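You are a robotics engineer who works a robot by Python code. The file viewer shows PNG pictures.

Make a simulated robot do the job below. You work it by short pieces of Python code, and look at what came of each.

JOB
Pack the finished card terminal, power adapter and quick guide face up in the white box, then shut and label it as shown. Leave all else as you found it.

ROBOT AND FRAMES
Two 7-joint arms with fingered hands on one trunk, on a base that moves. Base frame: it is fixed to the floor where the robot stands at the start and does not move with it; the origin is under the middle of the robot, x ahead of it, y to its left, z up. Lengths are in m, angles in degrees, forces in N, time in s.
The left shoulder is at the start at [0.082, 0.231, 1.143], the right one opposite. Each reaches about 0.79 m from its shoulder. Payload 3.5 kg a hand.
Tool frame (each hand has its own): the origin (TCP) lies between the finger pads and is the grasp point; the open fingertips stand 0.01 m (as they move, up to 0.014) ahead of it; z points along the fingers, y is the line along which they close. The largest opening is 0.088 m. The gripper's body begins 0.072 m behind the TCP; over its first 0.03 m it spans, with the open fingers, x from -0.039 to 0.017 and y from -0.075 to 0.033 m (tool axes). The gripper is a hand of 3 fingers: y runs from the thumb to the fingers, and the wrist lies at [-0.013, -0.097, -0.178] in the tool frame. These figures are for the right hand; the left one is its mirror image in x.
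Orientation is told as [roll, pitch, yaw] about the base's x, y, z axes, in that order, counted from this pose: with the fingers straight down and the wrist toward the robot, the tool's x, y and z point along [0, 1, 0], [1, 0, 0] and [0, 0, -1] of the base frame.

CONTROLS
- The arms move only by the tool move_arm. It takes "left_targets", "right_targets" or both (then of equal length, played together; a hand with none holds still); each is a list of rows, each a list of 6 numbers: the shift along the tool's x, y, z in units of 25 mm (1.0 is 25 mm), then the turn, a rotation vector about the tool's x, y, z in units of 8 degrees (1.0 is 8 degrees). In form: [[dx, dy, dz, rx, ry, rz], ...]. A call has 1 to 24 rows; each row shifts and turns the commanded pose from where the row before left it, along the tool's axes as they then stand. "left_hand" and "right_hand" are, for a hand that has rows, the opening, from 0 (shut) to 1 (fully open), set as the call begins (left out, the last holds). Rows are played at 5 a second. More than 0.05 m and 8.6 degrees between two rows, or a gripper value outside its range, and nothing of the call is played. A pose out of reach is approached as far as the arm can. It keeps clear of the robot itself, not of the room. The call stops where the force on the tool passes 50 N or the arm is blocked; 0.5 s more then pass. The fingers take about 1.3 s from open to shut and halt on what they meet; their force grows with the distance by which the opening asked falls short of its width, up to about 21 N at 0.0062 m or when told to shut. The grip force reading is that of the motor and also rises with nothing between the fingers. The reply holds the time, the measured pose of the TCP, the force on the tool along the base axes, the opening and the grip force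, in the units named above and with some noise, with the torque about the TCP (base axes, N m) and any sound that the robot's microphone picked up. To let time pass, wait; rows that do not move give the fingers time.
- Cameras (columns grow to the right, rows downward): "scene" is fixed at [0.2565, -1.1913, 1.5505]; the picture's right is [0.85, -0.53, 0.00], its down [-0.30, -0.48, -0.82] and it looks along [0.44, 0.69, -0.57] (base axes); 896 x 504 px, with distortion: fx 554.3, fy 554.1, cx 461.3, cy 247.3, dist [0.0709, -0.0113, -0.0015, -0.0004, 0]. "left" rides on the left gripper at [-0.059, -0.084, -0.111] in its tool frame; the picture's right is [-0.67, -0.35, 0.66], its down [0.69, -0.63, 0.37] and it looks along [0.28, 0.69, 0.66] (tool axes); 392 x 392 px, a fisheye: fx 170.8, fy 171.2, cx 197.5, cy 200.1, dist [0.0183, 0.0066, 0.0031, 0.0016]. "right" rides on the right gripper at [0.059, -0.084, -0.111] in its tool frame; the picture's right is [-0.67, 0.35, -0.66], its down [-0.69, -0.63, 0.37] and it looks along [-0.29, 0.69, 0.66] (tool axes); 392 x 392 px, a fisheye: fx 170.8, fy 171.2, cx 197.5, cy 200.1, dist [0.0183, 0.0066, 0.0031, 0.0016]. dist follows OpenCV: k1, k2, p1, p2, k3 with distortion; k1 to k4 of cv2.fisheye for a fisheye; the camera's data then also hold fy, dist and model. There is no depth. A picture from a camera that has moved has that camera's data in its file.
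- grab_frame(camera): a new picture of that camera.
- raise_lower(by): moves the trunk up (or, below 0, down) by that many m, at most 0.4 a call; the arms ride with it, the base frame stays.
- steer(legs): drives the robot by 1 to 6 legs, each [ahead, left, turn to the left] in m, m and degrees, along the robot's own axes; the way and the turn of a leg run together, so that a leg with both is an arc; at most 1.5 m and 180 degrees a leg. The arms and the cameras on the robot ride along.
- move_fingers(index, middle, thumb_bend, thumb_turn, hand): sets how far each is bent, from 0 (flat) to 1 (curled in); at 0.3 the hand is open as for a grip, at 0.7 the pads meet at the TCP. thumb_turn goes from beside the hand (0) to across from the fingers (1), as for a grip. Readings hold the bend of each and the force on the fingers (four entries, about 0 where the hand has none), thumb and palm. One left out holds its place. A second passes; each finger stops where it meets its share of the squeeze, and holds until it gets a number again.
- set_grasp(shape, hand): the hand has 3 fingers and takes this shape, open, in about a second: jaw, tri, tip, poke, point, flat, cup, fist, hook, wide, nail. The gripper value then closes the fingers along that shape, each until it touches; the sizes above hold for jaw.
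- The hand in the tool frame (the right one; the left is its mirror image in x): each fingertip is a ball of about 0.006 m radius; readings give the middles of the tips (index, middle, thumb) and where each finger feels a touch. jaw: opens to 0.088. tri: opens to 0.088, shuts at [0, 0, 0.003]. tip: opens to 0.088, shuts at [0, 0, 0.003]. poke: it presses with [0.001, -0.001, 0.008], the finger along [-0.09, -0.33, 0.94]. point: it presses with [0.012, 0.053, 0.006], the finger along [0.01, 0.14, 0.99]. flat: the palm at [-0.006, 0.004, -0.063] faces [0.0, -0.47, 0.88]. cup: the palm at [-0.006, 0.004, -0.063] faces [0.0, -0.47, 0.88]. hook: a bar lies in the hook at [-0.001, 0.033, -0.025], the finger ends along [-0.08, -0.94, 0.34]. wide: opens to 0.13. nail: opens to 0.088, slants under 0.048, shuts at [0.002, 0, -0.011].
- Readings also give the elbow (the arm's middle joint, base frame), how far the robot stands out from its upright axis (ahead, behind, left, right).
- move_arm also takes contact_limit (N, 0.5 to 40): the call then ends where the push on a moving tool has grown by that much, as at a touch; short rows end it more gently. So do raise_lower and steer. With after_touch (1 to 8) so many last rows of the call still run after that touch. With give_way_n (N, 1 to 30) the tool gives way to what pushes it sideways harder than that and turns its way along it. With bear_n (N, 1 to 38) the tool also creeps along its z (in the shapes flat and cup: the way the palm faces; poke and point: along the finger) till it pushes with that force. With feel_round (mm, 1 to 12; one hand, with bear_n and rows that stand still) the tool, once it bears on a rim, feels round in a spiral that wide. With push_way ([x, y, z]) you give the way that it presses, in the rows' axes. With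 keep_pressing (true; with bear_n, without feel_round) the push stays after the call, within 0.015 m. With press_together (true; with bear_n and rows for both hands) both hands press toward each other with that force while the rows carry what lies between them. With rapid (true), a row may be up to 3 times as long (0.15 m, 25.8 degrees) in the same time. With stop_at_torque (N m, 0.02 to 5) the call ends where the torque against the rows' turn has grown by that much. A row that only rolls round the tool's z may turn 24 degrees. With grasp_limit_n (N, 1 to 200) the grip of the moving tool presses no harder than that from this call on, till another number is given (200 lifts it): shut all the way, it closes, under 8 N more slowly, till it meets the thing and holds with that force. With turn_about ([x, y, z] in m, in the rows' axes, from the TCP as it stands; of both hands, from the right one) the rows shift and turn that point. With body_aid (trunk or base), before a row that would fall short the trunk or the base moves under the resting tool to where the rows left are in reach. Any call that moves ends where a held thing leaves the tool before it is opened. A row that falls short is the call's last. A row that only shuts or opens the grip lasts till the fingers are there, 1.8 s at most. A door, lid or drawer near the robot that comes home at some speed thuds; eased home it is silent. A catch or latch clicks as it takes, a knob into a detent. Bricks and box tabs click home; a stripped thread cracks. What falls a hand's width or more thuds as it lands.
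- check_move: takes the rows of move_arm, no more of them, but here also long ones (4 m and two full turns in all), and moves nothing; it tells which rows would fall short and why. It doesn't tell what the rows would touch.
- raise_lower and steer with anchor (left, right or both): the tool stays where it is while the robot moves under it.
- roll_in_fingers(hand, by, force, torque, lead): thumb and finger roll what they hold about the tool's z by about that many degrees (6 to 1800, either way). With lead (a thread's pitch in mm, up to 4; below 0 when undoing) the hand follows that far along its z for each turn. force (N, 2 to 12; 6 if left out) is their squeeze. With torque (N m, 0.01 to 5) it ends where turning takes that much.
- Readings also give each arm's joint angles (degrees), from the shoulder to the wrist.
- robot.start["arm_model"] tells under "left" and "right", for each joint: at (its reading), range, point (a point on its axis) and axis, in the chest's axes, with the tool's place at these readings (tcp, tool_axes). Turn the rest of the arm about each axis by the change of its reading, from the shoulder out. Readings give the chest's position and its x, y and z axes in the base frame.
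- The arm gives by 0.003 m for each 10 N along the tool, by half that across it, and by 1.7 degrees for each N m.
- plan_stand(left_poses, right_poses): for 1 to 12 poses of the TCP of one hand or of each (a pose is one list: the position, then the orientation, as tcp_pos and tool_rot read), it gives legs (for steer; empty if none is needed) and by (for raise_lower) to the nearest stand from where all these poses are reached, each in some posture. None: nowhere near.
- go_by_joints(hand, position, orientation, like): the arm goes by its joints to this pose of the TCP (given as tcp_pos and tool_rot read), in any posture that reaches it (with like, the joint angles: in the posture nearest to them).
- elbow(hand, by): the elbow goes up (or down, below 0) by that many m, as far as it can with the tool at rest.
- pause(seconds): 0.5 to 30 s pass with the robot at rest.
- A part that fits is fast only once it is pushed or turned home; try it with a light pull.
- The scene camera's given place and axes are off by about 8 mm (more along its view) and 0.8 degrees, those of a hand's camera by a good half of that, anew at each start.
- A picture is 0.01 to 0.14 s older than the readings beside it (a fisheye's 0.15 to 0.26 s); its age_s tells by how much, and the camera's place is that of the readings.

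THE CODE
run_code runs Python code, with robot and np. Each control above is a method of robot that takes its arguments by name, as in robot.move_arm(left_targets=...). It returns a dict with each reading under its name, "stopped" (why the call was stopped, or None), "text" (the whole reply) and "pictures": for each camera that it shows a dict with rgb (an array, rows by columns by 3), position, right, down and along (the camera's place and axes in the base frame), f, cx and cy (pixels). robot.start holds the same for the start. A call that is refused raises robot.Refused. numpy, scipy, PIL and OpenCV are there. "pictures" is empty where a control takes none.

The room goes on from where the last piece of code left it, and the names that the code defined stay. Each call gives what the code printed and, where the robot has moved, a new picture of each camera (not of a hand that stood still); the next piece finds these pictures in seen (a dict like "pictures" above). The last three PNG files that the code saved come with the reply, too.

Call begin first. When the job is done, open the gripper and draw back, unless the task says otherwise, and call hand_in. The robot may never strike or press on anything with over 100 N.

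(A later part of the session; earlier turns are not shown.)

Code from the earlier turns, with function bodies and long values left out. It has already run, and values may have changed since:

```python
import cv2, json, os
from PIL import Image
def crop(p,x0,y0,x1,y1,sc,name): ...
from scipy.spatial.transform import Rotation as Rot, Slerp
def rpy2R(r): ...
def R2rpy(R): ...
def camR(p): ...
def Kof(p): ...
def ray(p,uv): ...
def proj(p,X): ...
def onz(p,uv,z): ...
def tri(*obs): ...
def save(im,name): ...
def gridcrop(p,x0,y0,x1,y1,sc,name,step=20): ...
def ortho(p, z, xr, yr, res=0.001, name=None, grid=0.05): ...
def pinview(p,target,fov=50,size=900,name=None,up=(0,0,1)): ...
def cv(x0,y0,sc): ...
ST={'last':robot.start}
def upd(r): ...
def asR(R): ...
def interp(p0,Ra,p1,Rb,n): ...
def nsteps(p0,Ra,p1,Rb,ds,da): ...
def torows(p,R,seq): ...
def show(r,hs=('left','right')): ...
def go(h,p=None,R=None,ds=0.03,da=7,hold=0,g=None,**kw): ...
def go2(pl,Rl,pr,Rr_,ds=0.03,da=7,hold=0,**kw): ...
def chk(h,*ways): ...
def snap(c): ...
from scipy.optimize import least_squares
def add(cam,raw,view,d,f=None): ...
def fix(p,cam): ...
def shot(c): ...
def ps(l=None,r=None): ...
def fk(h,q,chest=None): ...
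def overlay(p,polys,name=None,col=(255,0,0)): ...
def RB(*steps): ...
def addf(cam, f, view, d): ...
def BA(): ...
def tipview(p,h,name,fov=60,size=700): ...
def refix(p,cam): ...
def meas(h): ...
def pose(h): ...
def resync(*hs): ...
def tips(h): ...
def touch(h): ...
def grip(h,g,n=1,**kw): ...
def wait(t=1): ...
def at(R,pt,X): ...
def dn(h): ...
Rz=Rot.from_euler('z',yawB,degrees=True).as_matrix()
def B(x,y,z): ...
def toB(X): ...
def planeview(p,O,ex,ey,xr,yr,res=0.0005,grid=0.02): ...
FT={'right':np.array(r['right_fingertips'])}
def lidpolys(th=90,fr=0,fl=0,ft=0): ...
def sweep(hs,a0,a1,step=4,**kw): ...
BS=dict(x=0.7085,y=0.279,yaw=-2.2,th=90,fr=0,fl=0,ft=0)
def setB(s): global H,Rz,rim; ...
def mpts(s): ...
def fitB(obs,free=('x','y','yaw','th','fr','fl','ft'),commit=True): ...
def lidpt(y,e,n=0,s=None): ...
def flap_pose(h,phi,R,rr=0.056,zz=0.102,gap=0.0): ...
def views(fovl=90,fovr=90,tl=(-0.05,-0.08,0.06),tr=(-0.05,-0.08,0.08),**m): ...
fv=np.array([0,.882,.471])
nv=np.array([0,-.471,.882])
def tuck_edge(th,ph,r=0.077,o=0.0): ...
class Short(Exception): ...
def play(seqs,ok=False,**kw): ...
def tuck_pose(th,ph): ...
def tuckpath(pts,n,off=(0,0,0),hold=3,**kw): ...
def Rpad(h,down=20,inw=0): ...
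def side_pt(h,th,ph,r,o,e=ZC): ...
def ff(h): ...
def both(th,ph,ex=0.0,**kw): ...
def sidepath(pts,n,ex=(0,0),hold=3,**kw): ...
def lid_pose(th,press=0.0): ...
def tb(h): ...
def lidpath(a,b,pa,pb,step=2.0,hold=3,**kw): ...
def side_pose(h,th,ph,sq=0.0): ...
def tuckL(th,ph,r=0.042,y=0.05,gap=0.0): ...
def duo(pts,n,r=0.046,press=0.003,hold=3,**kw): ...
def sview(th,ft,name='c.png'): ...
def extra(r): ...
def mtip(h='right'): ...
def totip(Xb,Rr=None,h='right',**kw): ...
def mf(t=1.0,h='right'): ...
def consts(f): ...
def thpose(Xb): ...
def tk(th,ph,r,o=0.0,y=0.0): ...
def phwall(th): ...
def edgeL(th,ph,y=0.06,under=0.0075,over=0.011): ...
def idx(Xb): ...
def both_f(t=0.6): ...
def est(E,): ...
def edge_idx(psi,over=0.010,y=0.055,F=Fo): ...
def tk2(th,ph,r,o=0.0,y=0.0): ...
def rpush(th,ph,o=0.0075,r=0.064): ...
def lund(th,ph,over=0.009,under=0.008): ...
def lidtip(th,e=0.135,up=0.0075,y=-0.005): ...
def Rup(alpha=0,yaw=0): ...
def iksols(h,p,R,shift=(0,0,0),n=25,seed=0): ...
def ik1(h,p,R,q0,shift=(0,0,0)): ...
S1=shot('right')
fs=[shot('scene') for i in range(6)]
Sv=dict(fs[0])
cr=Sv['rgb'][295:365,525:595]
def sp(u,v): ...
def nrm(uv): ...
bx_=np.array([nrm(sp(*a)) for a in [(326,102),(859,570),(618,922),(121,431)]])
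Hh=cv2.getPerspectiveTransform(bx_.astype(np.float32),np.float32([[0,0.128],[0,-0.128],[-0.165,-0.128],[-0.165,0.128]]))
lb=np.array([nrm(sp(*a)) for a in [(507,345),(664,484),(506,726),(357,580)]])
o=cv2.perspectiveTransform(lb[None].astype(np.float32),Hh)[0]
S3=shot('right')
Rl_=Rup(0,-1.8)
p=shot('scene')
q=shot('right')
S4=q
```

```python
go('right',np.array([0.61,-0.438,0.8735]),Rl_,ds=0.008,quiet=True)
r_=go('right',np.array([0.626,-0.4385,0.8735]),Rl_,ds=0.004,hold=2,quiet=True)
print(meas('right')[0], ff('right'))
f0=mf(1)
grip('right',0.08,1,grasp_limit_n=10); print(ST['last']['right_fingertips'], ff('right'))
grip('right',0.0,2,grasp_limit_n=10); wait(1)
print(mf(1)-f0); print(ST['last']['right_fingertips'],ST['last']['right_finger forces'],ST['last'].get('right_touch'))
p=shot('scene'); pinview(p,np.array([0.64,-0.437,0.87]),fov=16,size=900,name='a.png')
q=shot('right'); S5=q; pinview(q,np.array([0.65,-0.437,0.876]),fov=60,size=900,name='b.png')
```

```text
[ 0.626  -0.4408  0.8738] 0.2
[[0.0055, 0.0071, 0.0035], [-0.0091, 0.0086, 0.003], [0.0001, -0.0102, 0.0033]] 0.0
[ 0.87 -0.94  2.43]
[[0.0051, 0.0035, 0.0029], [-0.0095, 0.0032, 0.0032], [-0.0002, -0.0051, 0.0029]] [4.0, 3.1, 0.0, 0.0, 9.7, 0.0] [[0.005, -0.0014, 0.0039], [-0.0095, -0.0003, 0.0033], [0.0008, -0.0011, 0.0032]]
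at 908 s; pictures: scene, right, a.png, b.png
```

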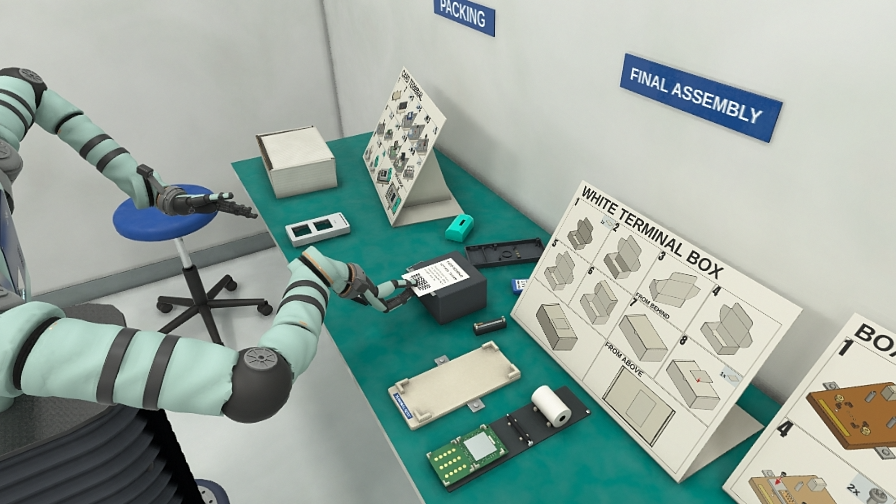

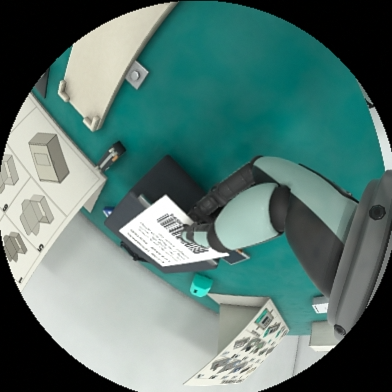

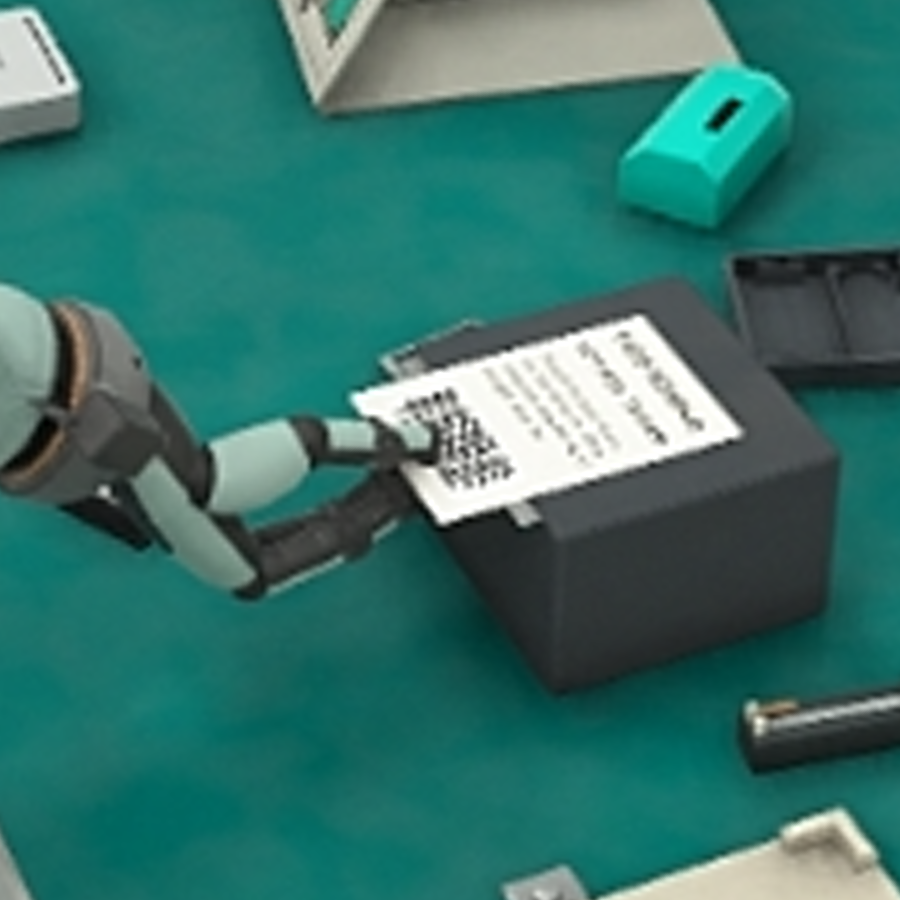

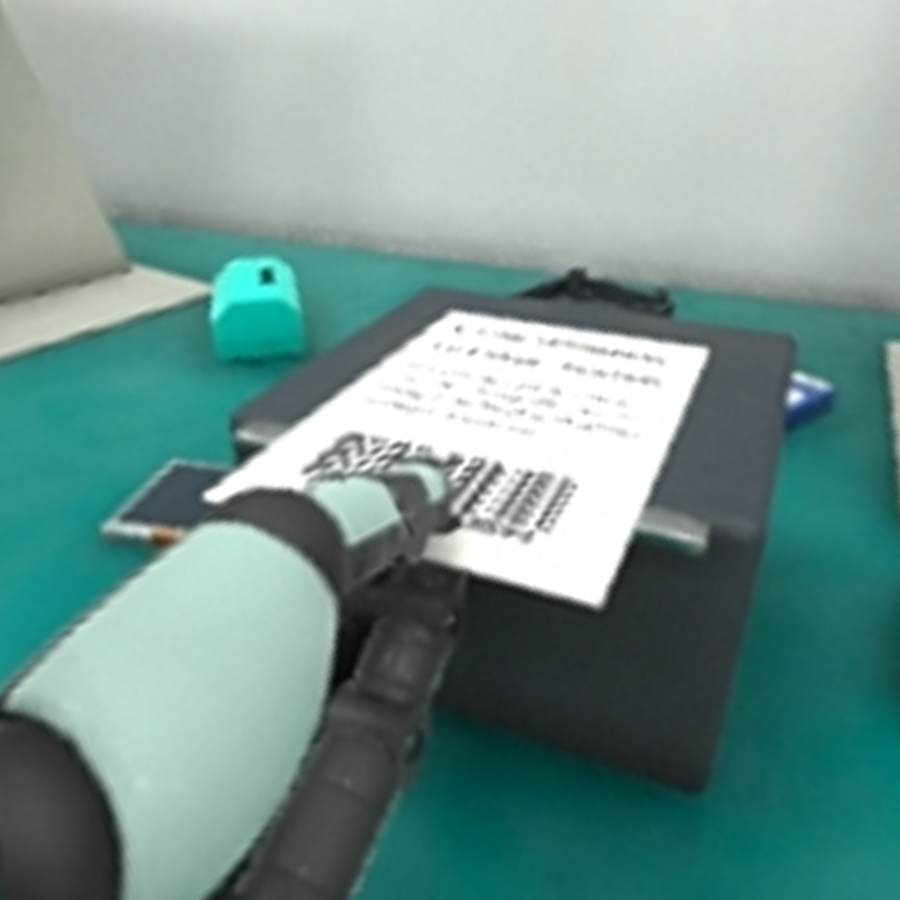

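```python
pg=pose('right')[0].copy()
for d in [(0,0,0.001),(-0.002,0,0.0015),(-0.005,0,0.002),(-0.009,0,0.003)]:
    go('right',pg+np.array(d),Rl_,ds=0.002,quiet=True)
    f_=mf(0.6)-f0; print(d,meas('right')[0],f_,ST['last']['right_finger forces'],ST['last'].get('right_touch'))
    if np.linalg.norm(f_)>7: break
p=shot('scene'); pinview(p,np.array([0.64,-0.437,0.87]),fov=16,size=900,name='a.png')
q=shot('right'); pinview(q,np.array([0.65,-0.437,0.876]),fov=60,size=900,name='b.png')
```

```text
(0, 0, 0.001) [ 0.6255 -0.4397  0.8747] [ 0.78 -1.06  0.84] [4.3, 4.6, 0.1, 0.0, 9.3, 0.0] [[0.0043, 0.0005, 0.0036], [-0.0082, -0.0004, 0.0026], [0.0002, -0.001, 0.003]]
(-0.002, 0, 0.0015) [ 0.6253 -0.4394  0.8738] [ 2.97 -0.68 -0.47] [4.2, 4.6, 0.0, 0.0, 8.5, 0.1] [[0.005, 0.0001, 0.0029], [-0.0089, 0.0, 0.0028], [-0.0002, -0.0007, 0.0031]]
(-0.005, 0, 0.002) [ 0.6202 -0.4387  0.8763] [-0.08 -0.46 -0.27] [5.0, 4.0, 0.0, 0.1, 9.1, 0.0] [[0.0062, 0.0004, 0.0025], [-0.0099, -0.0007, 0.0029], [-0.0002, -0.0004, 0.0026]]
(-0.009, 0, 0.003) [ 0.6161 -0.44    0.8773] [ 0.07 -0.12  0.  ] [5.0, 4.0, 0.1, 0.0, 9.0, 0.1] [[0.0065, 0.0006, 0.0031], [-0.0092, 0.0012, 0.003], [-0.0004, -0.0002, 0.0029]]
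at 913 s; pictures: scene, right, a.png, b.png
```

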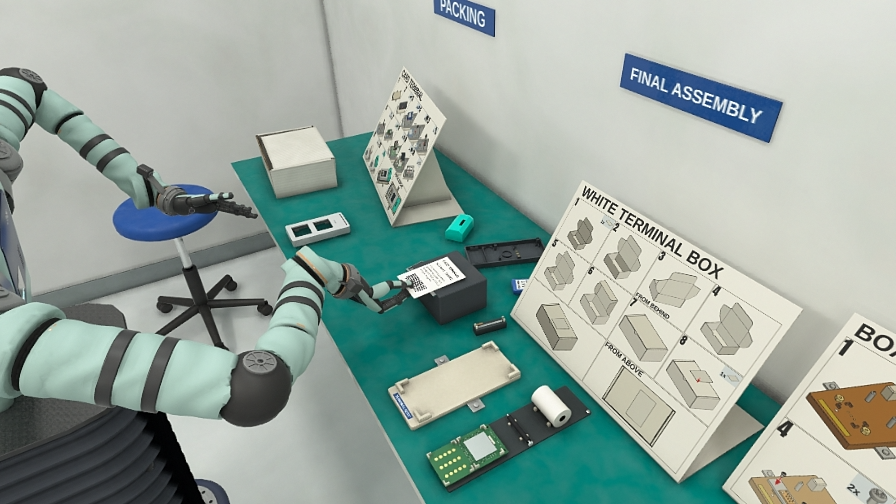

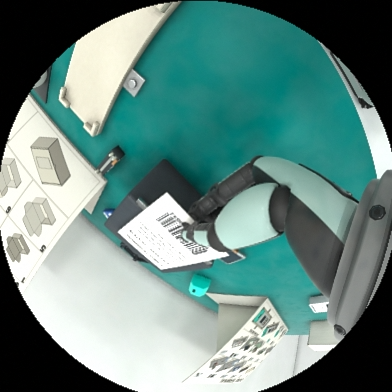

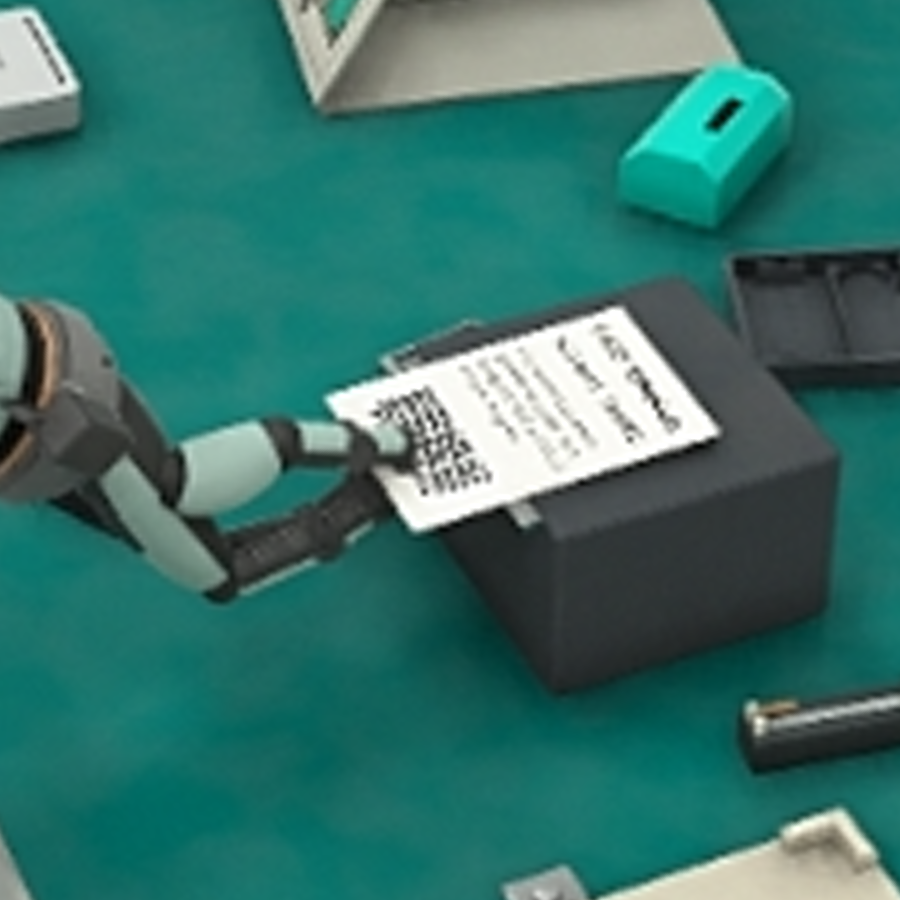

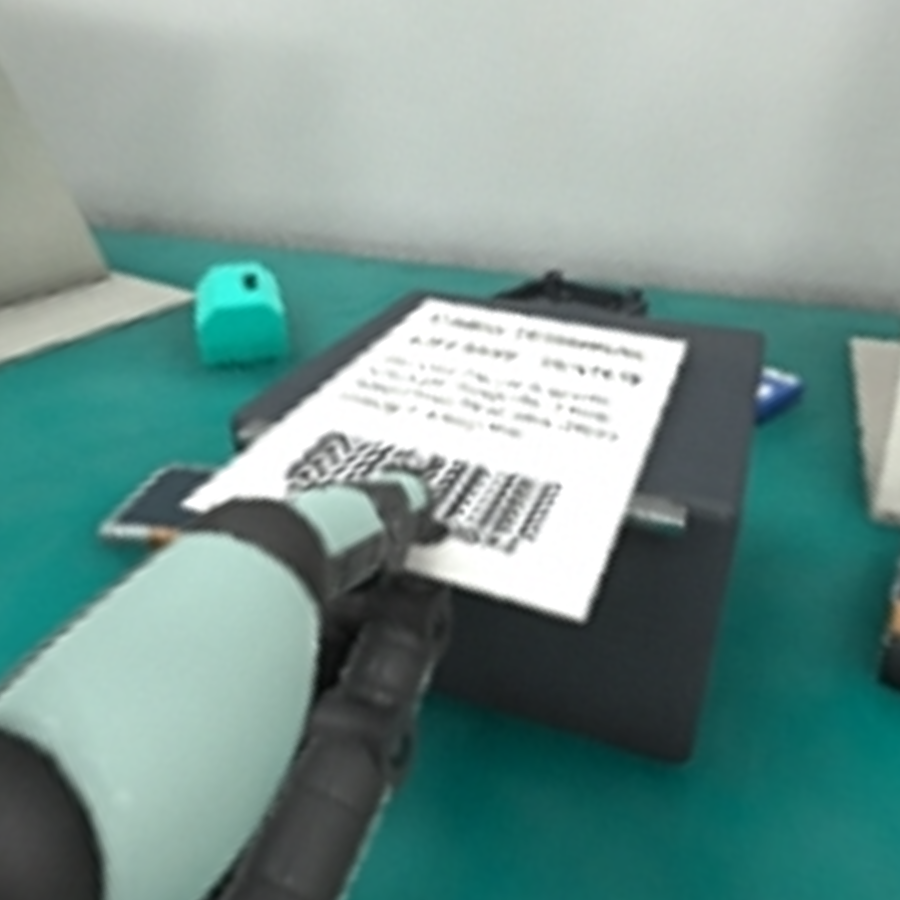

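```python
go('right',pg+np.array([-0.015,0,0.03]),Rl_,ds=0.006,quiet=True)
go('right',np.array([0.57,-0.438,0.99]),Rup(8,-1.8),ds=0.015,da=3,hold=4,quiet=True)
wait(1)
pm,Rm=meas('right'); print(pm,ST['last']['right_finger forces'],ST['last'].get('right_touch'))
LC=np.array([[-0.0385,0,-0.0075],[0.0365,0,-0.0075],[0.0365,0,0.1075],[-0.0385,0,0.1075]])
p=shot('scene'); vp=pinview(p,pm+Rm@np.array([0,0,0.05]),fov=14,size=900,name='a.png')
q=shot('right'); vq=pinview(q,pm+Rm@np.array([0,0,0.04]),fov=55,size=900,name='b.png')
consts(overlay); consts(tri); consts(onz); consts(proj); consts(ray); print(type(vp), list(vp.keys()) if isinstance(vp,dict) else None)
```

```text
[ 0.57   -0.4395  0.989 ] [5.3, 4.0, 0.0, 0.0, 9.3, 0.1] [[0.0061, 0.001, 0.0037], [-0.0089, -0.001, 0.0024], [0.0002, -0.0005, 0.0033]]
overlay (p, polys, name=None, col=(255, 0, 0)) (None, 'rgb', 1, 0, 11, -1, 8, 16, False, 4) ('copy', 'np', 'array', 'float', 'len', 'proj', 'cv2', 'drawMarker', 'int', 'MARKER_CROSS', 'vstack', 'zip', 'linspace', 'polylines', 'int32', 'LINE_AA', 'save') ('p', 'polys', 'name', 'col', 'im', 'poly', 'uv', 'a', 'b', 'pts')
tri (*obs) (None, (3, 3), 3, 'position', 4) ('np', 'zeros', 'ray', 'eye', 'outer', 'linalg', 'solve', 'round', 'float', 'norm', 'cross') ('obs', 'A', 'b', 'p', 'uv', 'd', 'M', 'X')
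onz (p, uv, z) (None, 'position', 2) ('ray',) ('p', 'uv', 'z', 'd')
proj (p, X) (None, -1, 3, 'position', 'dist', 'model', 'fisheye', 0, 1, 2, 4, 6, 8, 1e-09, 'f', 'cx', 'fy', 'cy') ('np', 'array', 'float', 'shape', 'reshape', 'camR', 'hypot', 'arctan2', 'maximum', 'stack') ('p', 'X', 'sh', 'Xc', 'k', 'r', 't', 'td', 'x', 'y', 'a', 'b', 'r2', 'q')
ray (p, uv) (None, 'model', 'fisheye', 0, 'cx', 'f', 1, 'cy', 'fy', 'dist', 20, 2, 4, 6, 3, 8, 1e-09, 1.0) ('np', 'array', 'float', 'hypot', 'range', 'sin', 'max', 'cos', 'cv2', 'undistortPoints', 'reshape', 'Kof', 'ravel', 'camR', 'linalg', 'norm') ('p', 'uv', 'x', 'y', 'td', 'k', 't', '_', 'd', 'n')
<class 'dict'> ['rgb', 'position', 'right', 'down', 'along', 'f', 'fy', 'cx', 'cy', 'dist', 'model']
at 918 s; pictures: scene, right, a.png, b.png
```

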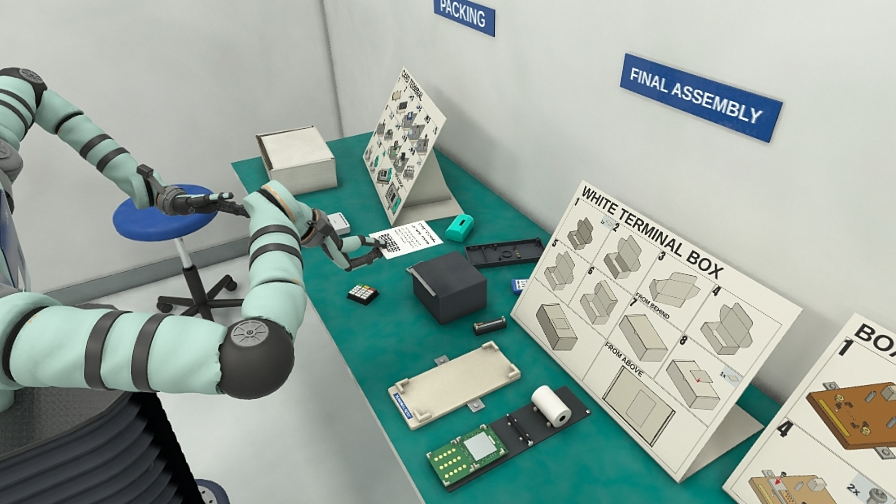

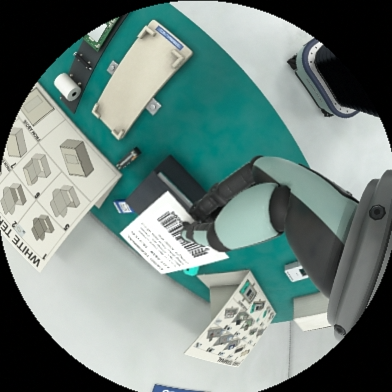

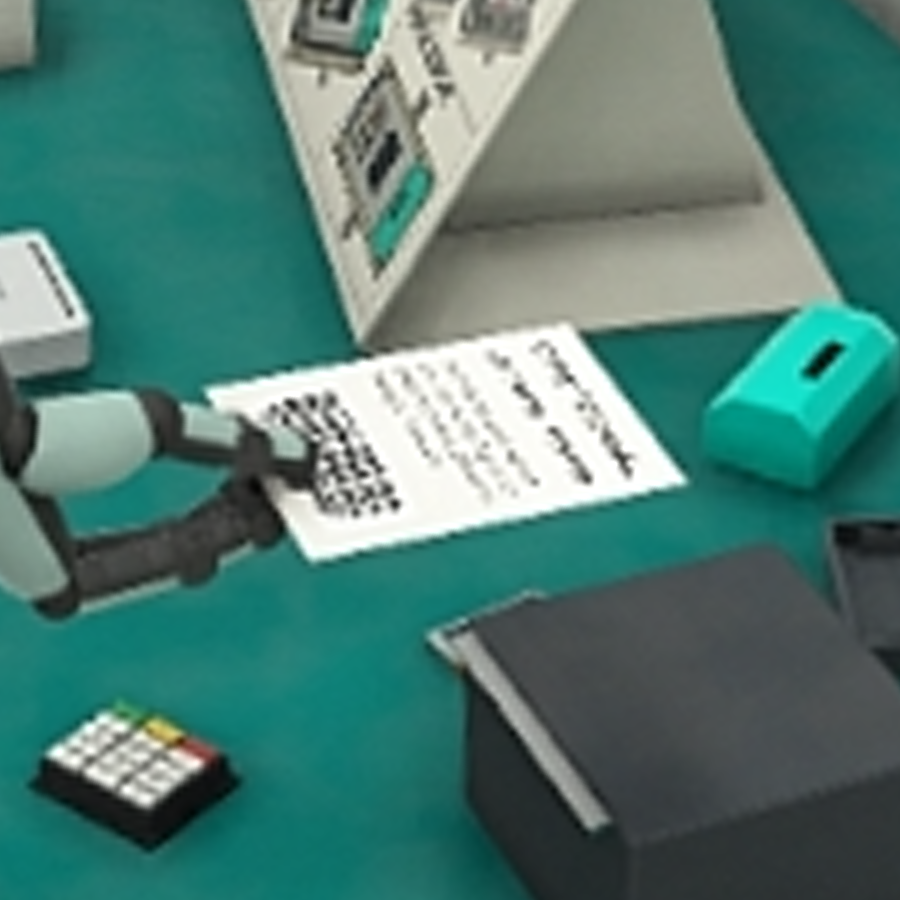

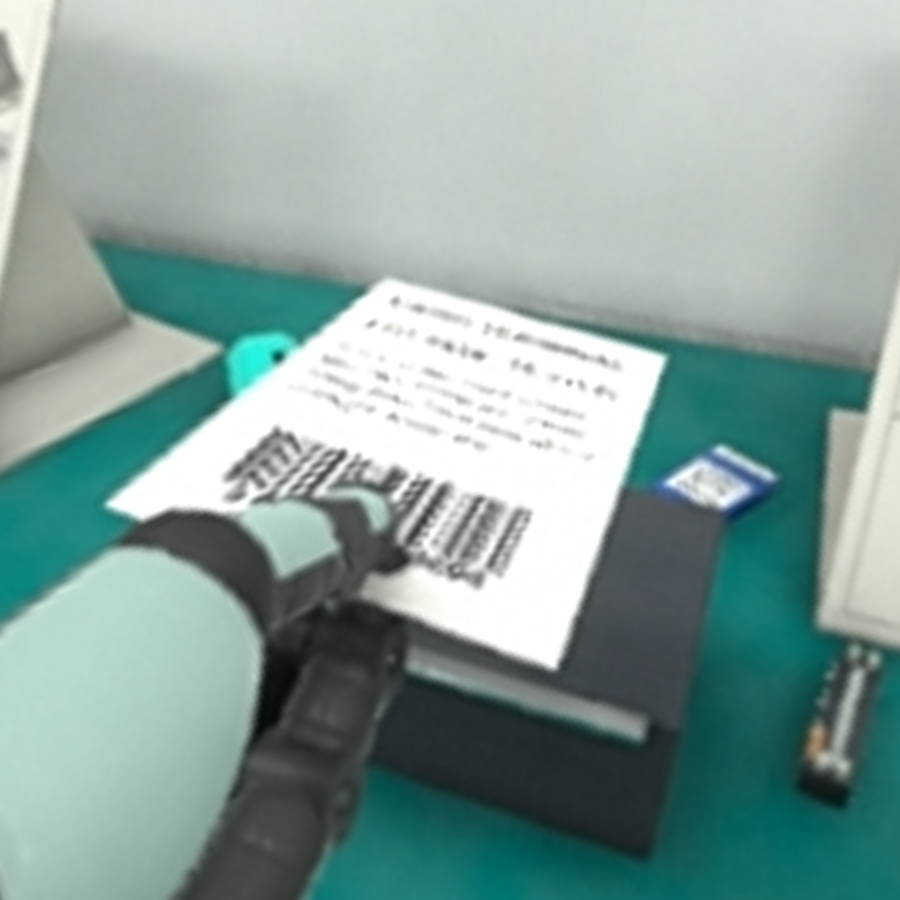

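```python
cs_=[(203,387),(309,562),(687,482),(570,322)]; cq_=[(105,503),(557,670),(668,357),(387,278)]
LT=[]
for a,b in zip(cs_,cq_):
    X=tri((vp,a),(vq,b)); e=None
    if isinstance(X,tuple): X,e=X[0],X[1:]
    LT.append(Rm.T@(X-pm)); print(LT[-1],e)
LT=np.array(LT); print([np.linalg.norm(LT[i]-LT[(i+1)%4]) for i in range(4)])
def fitlabel(obs,pm,Rm,x0=np.zeros(6)):
    M=np.array([[-0.0375,0,0],[0.0375,0,0],[0.0375,0,0.115],[-0.0375,0,0.115]])
    def pts(x): return M@Rot.from_rotvec(x[3:]).as_matrix().T+x[:3]
    def res(x):
        W=pts(x)@Rm.T+pm; out=[]
        for v,uv,w in obs:
            for i,u in enumerate(uv):
                if u is None: continue
                d=ray(v,u); out+=list(w*1000*np.cross(W[i]-v['position'],d))
        c=pts(x); n=Rot.from_rotvec(x[3:]).as_matrix()[:,1]
        out.append(2000*n@(np.array([0,0,0.003])-c[0]))
        return out
    s_=least_squares(res,x0); print(np.degrees(s_.x[3:]).round(1),np.abs(s_.fun).max().round(2)); return pts(s_.x)
print(fitlabel([(vq,cq_,1)],pm,Rm)); LTf=fitlabel([(vq,cq_,1),(vp,cs_,0.4)],pm,Rm); print(LTf)
```

```text
[-0.0425 -0.0023 -0.0073] ([0.0001, 0.0001],)
[ 0.0343  0.007  -0.0055] ([0.0001, 0.0001],)
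[ 0.0327 -0.0019  0.1077] ([0.0003, 0.0003],)
[-0.044  -0.0105  0.107 ] ([0.0006, 0.0006],)
[np.float64(0.07741240223536362), np.float64(0.11354629050358749), np.float64(0.07709414520772213), np.float64(0.11459198194002902)]
[ 3.7 -1.6  7.2] 0.6
[[-0.0397 -0.0043 -0.0102]
 [ 0.0347  0.005  -0.0078]
 [ 0.0319 -0.0026  0.1069]
 [-0.0425 -0.0118  0.1045]]
[ 3.6 -1.7  7.3] 0.74
[[-0.0396 -0.0043 -0.0098]
 [ 0.0347  0.0052 -0.0073]
 [ 0.0319 -0.0022  0.1074]
 [-0.0425 -0.0117  0.105 ]]
at 918 s; pictures: none, as the robot has not moved
```

```python
def labframe(P):
    u=(P[2]+P[3]-P[0]-P[1]); u/=np.linalg.norm(u)
    l=(P[0]+P[3]-P[1]-P[2]); l-=u*(u@l); l/=np.linalg.norm(l)
    return (P[2]+P[3])/2, np.c_[u,l,np.cross(u,l)]   # far-edge middle; axes: along, left, up
LF,LR=labframe(LTf); print(LF,LR)
def place(far,beta,dyaw=0):
    Rw=Rz@Rot.from_euler('z',dyaw,degrees=True).as_matrix()@Rot.from_euler('y',beta,degrees=True).as_matrix()
    R=Rw@LR.T; return B(*far)-R@LF,R
def Rflat(h,down,yaw):
    f=np.array([1.,0,0]); n=np.array([0,0,-1.])
    M=np.c_[f,n,np.cross(f,n)]@np.c_[fv,nv,np.cross(fv,nv)].T
    return Rot.from_euler('z',yaw,degrees=True).as_matrix()@Rot.from_euler('y',down,degrees=True).as_matrix()@M
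RLp=Rflat('left',30,-62); print(R2rpy(RLp))
pp_,Rp_=place((-0.0255,-0.02,0),16); print(pp_,toB(pp_))
pL=B(-0.033,-0.02,0.008)-RLp@FT['left'][1]
qr=np.array(ST['last']['right_joint angles']); ql=np.array(ST['last']['left_joint angles']); print(qr,ql)
b0=np.array(ST['last']['robot x, y, heading'][:2])
for bx,by in [(0.05,0.26),(0.05,0.2),(0.0,0.22),(0.09,0.22)]:
    sh=np.r_[bx-b0[0],by-b0[1],0]
    print(bx,by,ik1('right',pp_,Rp_,qr,sh),'\n      ',ik1('left',pL,RLp,ql,sh))
```

```text
[-0.0053 -0.007   0.1062] [[-0.0248 -0.9915  0.128 ]
 [-0.0644 -0.1262 -0.9899]
 [ 0.9976 -0.0328 -0.0607]]
[  0.       1.8972 -62.    ]
[0.5948 0.2807 0.9116] [-0.1278 -0.0226  0.0296]
[  74.3   52.3  -57.   111.9   70.1 -101.2  -74.9] [ 59.2  96.5 -94.4 126.1  48.6  39.9  89.6]
0.05 0.26 (array([ 100.,   20.,  -89.,   89.,   92., -105.,  -47.]), np.float64(0.0), 43, array([0.43, 0.06, 1.14])) 
       (array([ 68.,  39., -45.,  79.,  99., -78.,   4.]), np.float64(0.0), 62, array([0.39, 0.61, 1.02]))
0.05 0.2 (array([ 102.,    9.,  -87.,   75.,   93., -106.,  -50.]), np.float64(0.0), 32, array([0.42, 0.05, 1.13])) 
       (array([ 67.,  48., -48.,  81., 106., -75.,  -3.]), np.float64(0.0), 58, array([0.37, 0.59, 1.04]))
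0.0 0.22 (array([  98.,   10.,  -82.,   67.,   87., -102.,  -61.]), np.float64(0.0), 33, array([0.37, 0.06, 1.11])) 
       (array([ 73.,  38., -47.,  61., 107., -77., -12.]), np.float64(0.0), 57, array([0.35, 0.56, 1.05]))
0.09 0.22 (array([ 105.,   13.,  -91.,   89.,   97., -107.,  -39.]), np.float64(0.0), 36, array([0.47, 0.06, 1.15])) 
       (array([ 62.,  49., -45.,  93., 100., -77.,   7.]), np.float64(0.0), 51, array([0.4 , 0.62, 1.02]))
at 918 s; pictures: none, as the robot has not moved
```

```python
sh=np.r_[0.05-b0[0],0.25-b0[1],0]
pLpark=B(-0.10,0.17,0.13)-RLp@FT['left'][1]
print(pLpark, pLpark-sh)
print(chk('left',(pose('left')[0]+[0.03,0,0.08],pose('left')[1]),(pLpark-sh,RLp),(pL-sh+[0,0,0.03],RLp),(pL-sh,RLp))['text'])
qg=ik1('left',pLpark-sh,RLp,np.array([68,39,-45,79,99,-78,4.])); print(qg)
for u in np.linspace(0,1,9):
    o=fk('left',ql+(qg[0]-ql)*u); print(o[0].round(3),R2rpy(o[1]).round(0),(o[0]+o[1]@FT['left'][1]).round(3))
```

```text
[0.601  0.5403 1.0018] [0.5117 0.0055 1.0018]
every row is in reach
left fingertips at the last pose, as now bent (base frame): [[0.58, -0.266, 0.894], [0.601, -0.267, 0.892], [0.544, -0.252, 0.918]]
every row is in reach
left fingertips at the last pose, as now bent (base frame): [[0.58, -0.266, 0.894], [0.601, -0.267, 0.892], [0.544, -0.252, 0.918]]
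(array([  61.,   65.,  -25.,   86.,  127., -101.,   -2.]), np.float64(0.0), 37, array([0.23, 0.18, 1.08]))
[ 0.344 -0.082  0.934] [-85.   9.  -3.] [ 0.429 -0.072  0.913]
[ 0.399 -0.079  0.911] [-67.  -1.  -1.] [ 0.486 -0.065  0.91 ]
[ 0.45  -0.069  0.902] [-51.  -8.  -2.] [ 0.536 -0.057  0.915]
[ 0.49  -0.056  0.903] [-36. -11.  -7.] [ 0.575 -0.051  0.925]
[ 0.516 -0.042  0.914] [-23. -10. -13.] [ 0.601 -0.048  0.938]
[ 0.529 -0.03   0.932] [-13.  -7. -21.] [ 0.612 -0.05   0.953]
[ 0.53  -0.019  0.954] [ -7.  -3. -32.] [ 0.608 -0.056  0.97 ]
[ 0.523 -0.007  0.978] [ -3.   1. -46.] [ 0.591 -0.063  0.989]
[0.513 0.007 1.002] [  0.   2. -62.] [ 0.562 -0.066  1.011]
at 918 s; pictures: scene
```

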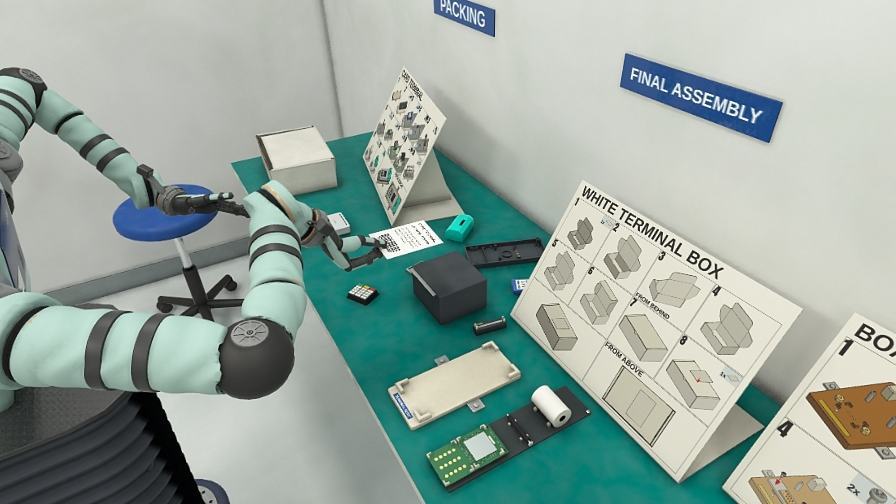

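```python
go('left',pose('left')[0]+[0.03,0,0.08],None,quiet=True)
go('left',pLpark-sh,RLp,quiet=True)
print(ST['last']['left_joint angles'],ST['last']['left_elbow'],ST['last']['stands out'])
r=robot.steer(legs=[[0,0.53,0]]); upd(r); resync(); print(r['stopped'], r['robot x, y, heading'])
print(ST['last']['right_finger forces'], pose('right')[0], pose('left')[0])
```

```text
[109.1, 82.2, -101.7, 89.0, -61.6, 62.6, 115.0] [0.2077, 0.1842, 1.2256] [0.623, 0.251, 0.543, 0.465]
None [-0.0457, 0.2456, -0.0]
[5.3, 4.2, 0.0, 0.0, 9.4, 0.0] [0.5685 0.0895 0.9884] [0.5127 0.5338 1.0008]
at 926 s; pictures: scene, right, left
```

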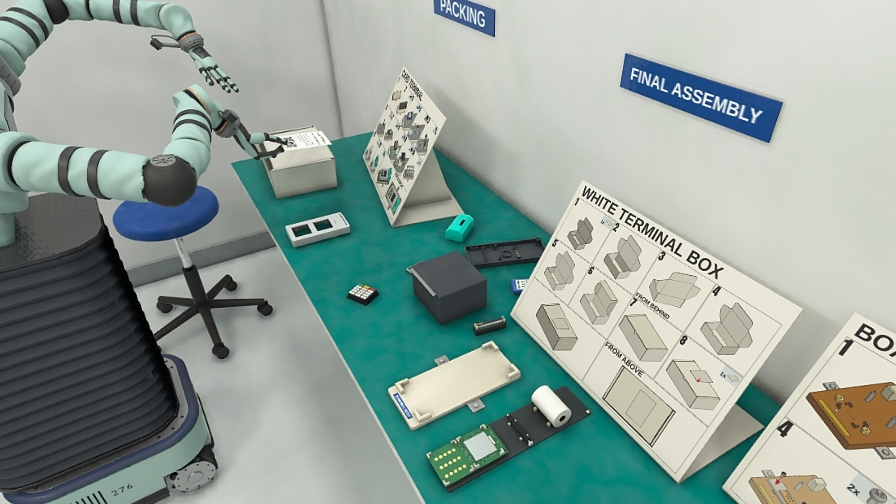

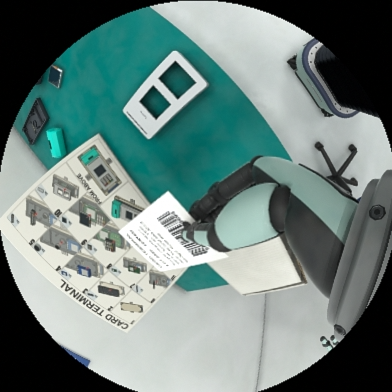

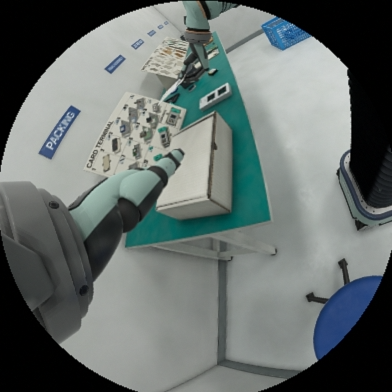

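```python
ph_,Rh_=place((-0.07,-0.02,0.07),12)
go('right',ph_-np.array([0.06,0.04,-0.01]),Rh_,ds=0.02,da=4,quiet=True)
r=robot.steer(legs=[[0.09,0,0]]); upd(r); resync(); print(r['stopped'], r['robot x, y, heading'])
go('right',ph_,Rh_,ds=0.02,da=4,hold=3,quiet=True)
wait(1)
T1=shot('right'); T2=shot('left'); T3=shot('scene')
for T,n in [(T1,'a.png'),(T2,'b.png'),(T3,'c.png')]:
    ortho(T,0.882,(0.52,0.78),(0.12,0.46),0.0003,n,0.02)
print(ST['last']['right_joint angles'])
```

```text
None [0.0495, 0.2459, -0.1]
[100.5, 18.7, -76.0, 100.4, 105.2, -133.2, -27.3]
at 932 s; pictures: scene, right, left, a.png, b.png, c.png
```

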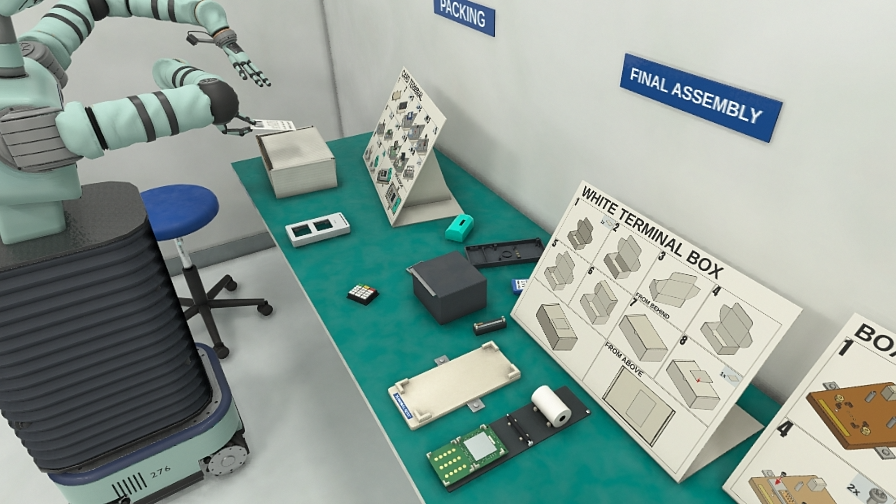

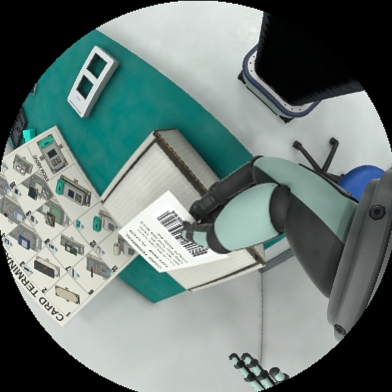

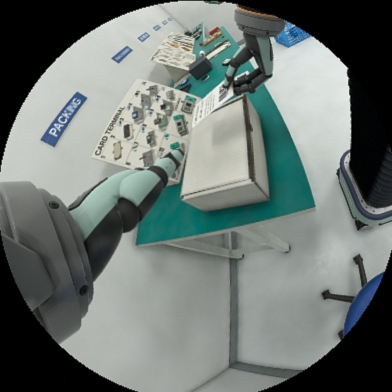

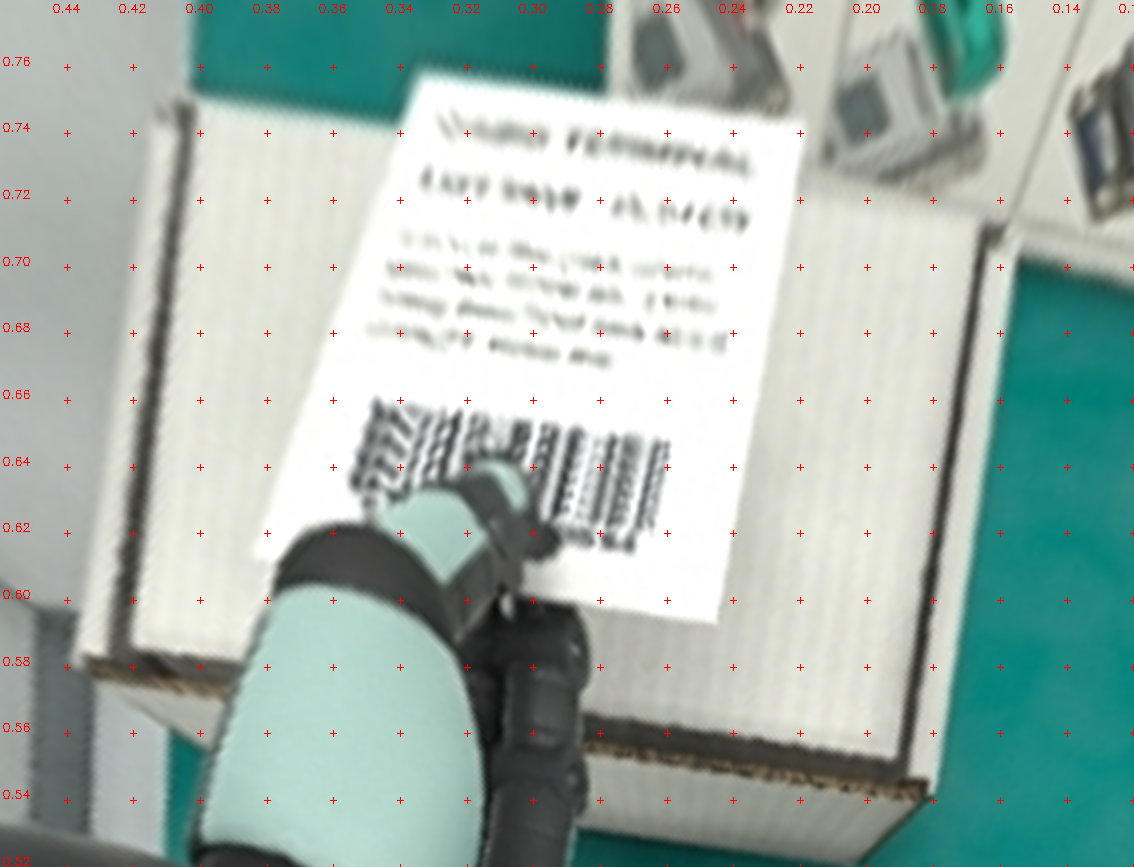

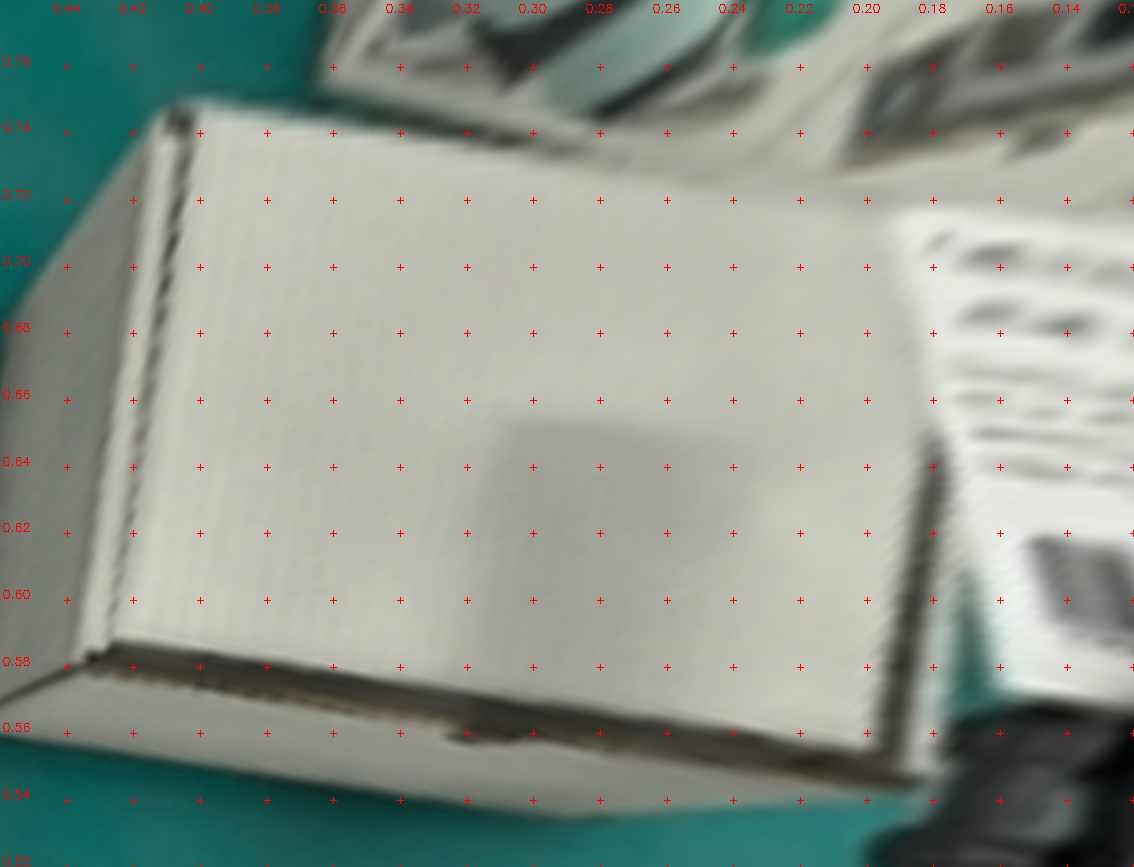

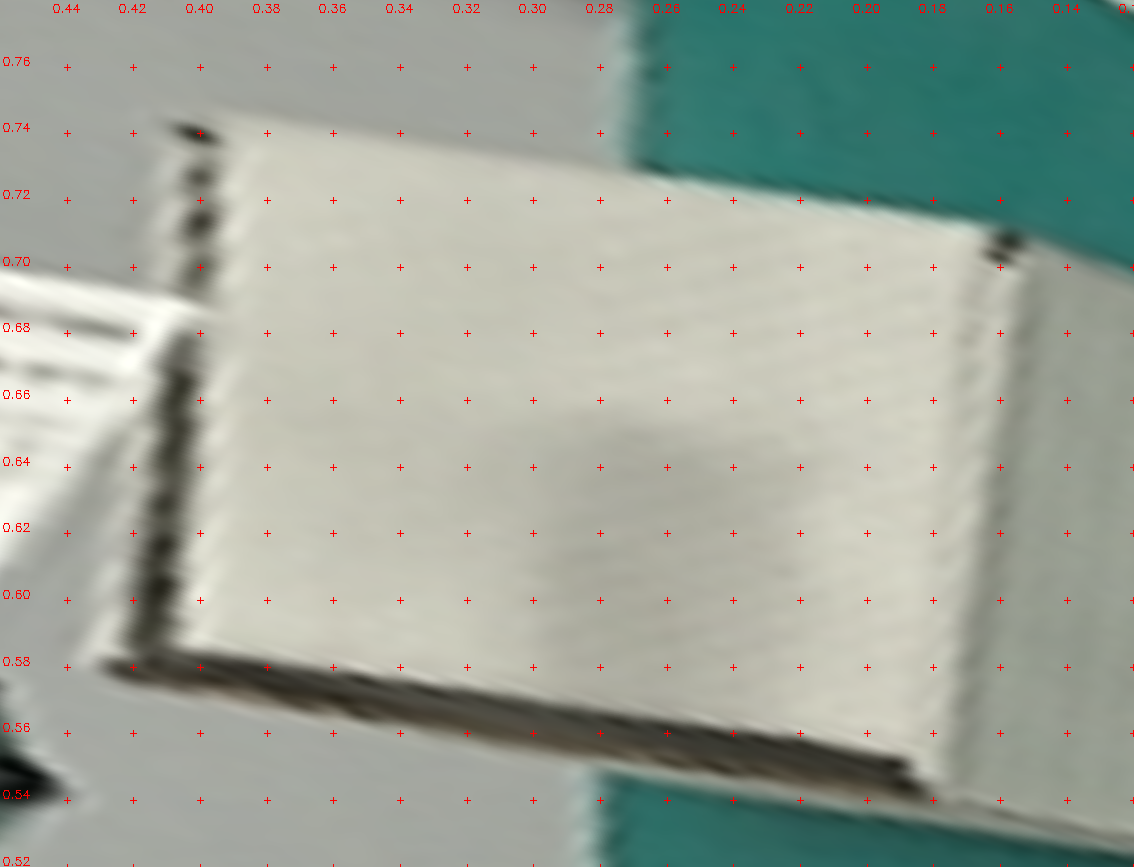

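```python
cen=np.array([0.645,0.295,0.882]); tgt=toB(cen)+[0,-0.0205,0]; print(toB(cen),tgt,BS['yaw'])
FAR=np.array([tgt[0]+0.0575,tgt[1],0.0])
TG=np.array([B(tgt[0]+a,tgt[1]+b,0) for a,b in [(-0.0575,0.0375),(-0.0575,-0.0375),(0.0575,-0.0375),(0.0575,0.0375)]])
go('right',*place(FAR+[0,0,0.035],16),ds=0.015,da=3,quiet=True)
go('right',*place(FAR+[0,0,0.008],16),ds=0.006,da=3,hold=3,quiet=True)
wait(1)
def lviews():
    global vq,vl,vp,pm,Rm
    pm,Rm=meas('right'); Lw=LTf@Rm.T+pm
    print([toB(x).round(4).tolist() for x in Lw])
    out=[]
    for cam,fov,n in [('right',75,'a.png'),('left',42,'b.png'),('scene',10,'c.png')]:
        v=pinview(shot(cam),B(-0.085,-0.02,0.01),fov=fov,size=800)
        im=overlay(v,[TG],None,(0,0,255)); v2=dict(v); v2['rgb']=im if isinstance(im,np.ndarray) else v['rgb']
        im2=overlay(v2,[Lw],None,(255,0,0))
        save(np.hstack([v['rgb'],im2]),n); out.append(v)
    vq,vl,vp=out
lviews()
```

```text
[-0.0802 -0.0013  0.    ] [-0.0802 -0.0218  0.    ] -8.216688481920759
[[-0.133, 0.0158, 0.0399], [-0.133, -0.0592, 0.0397], [-0.0223, -0.059, 0.0085], [-0.0223, 0.016, 0.0086]]
at 936 s; pictures: scene, right, a.png, b.png, c.png
```

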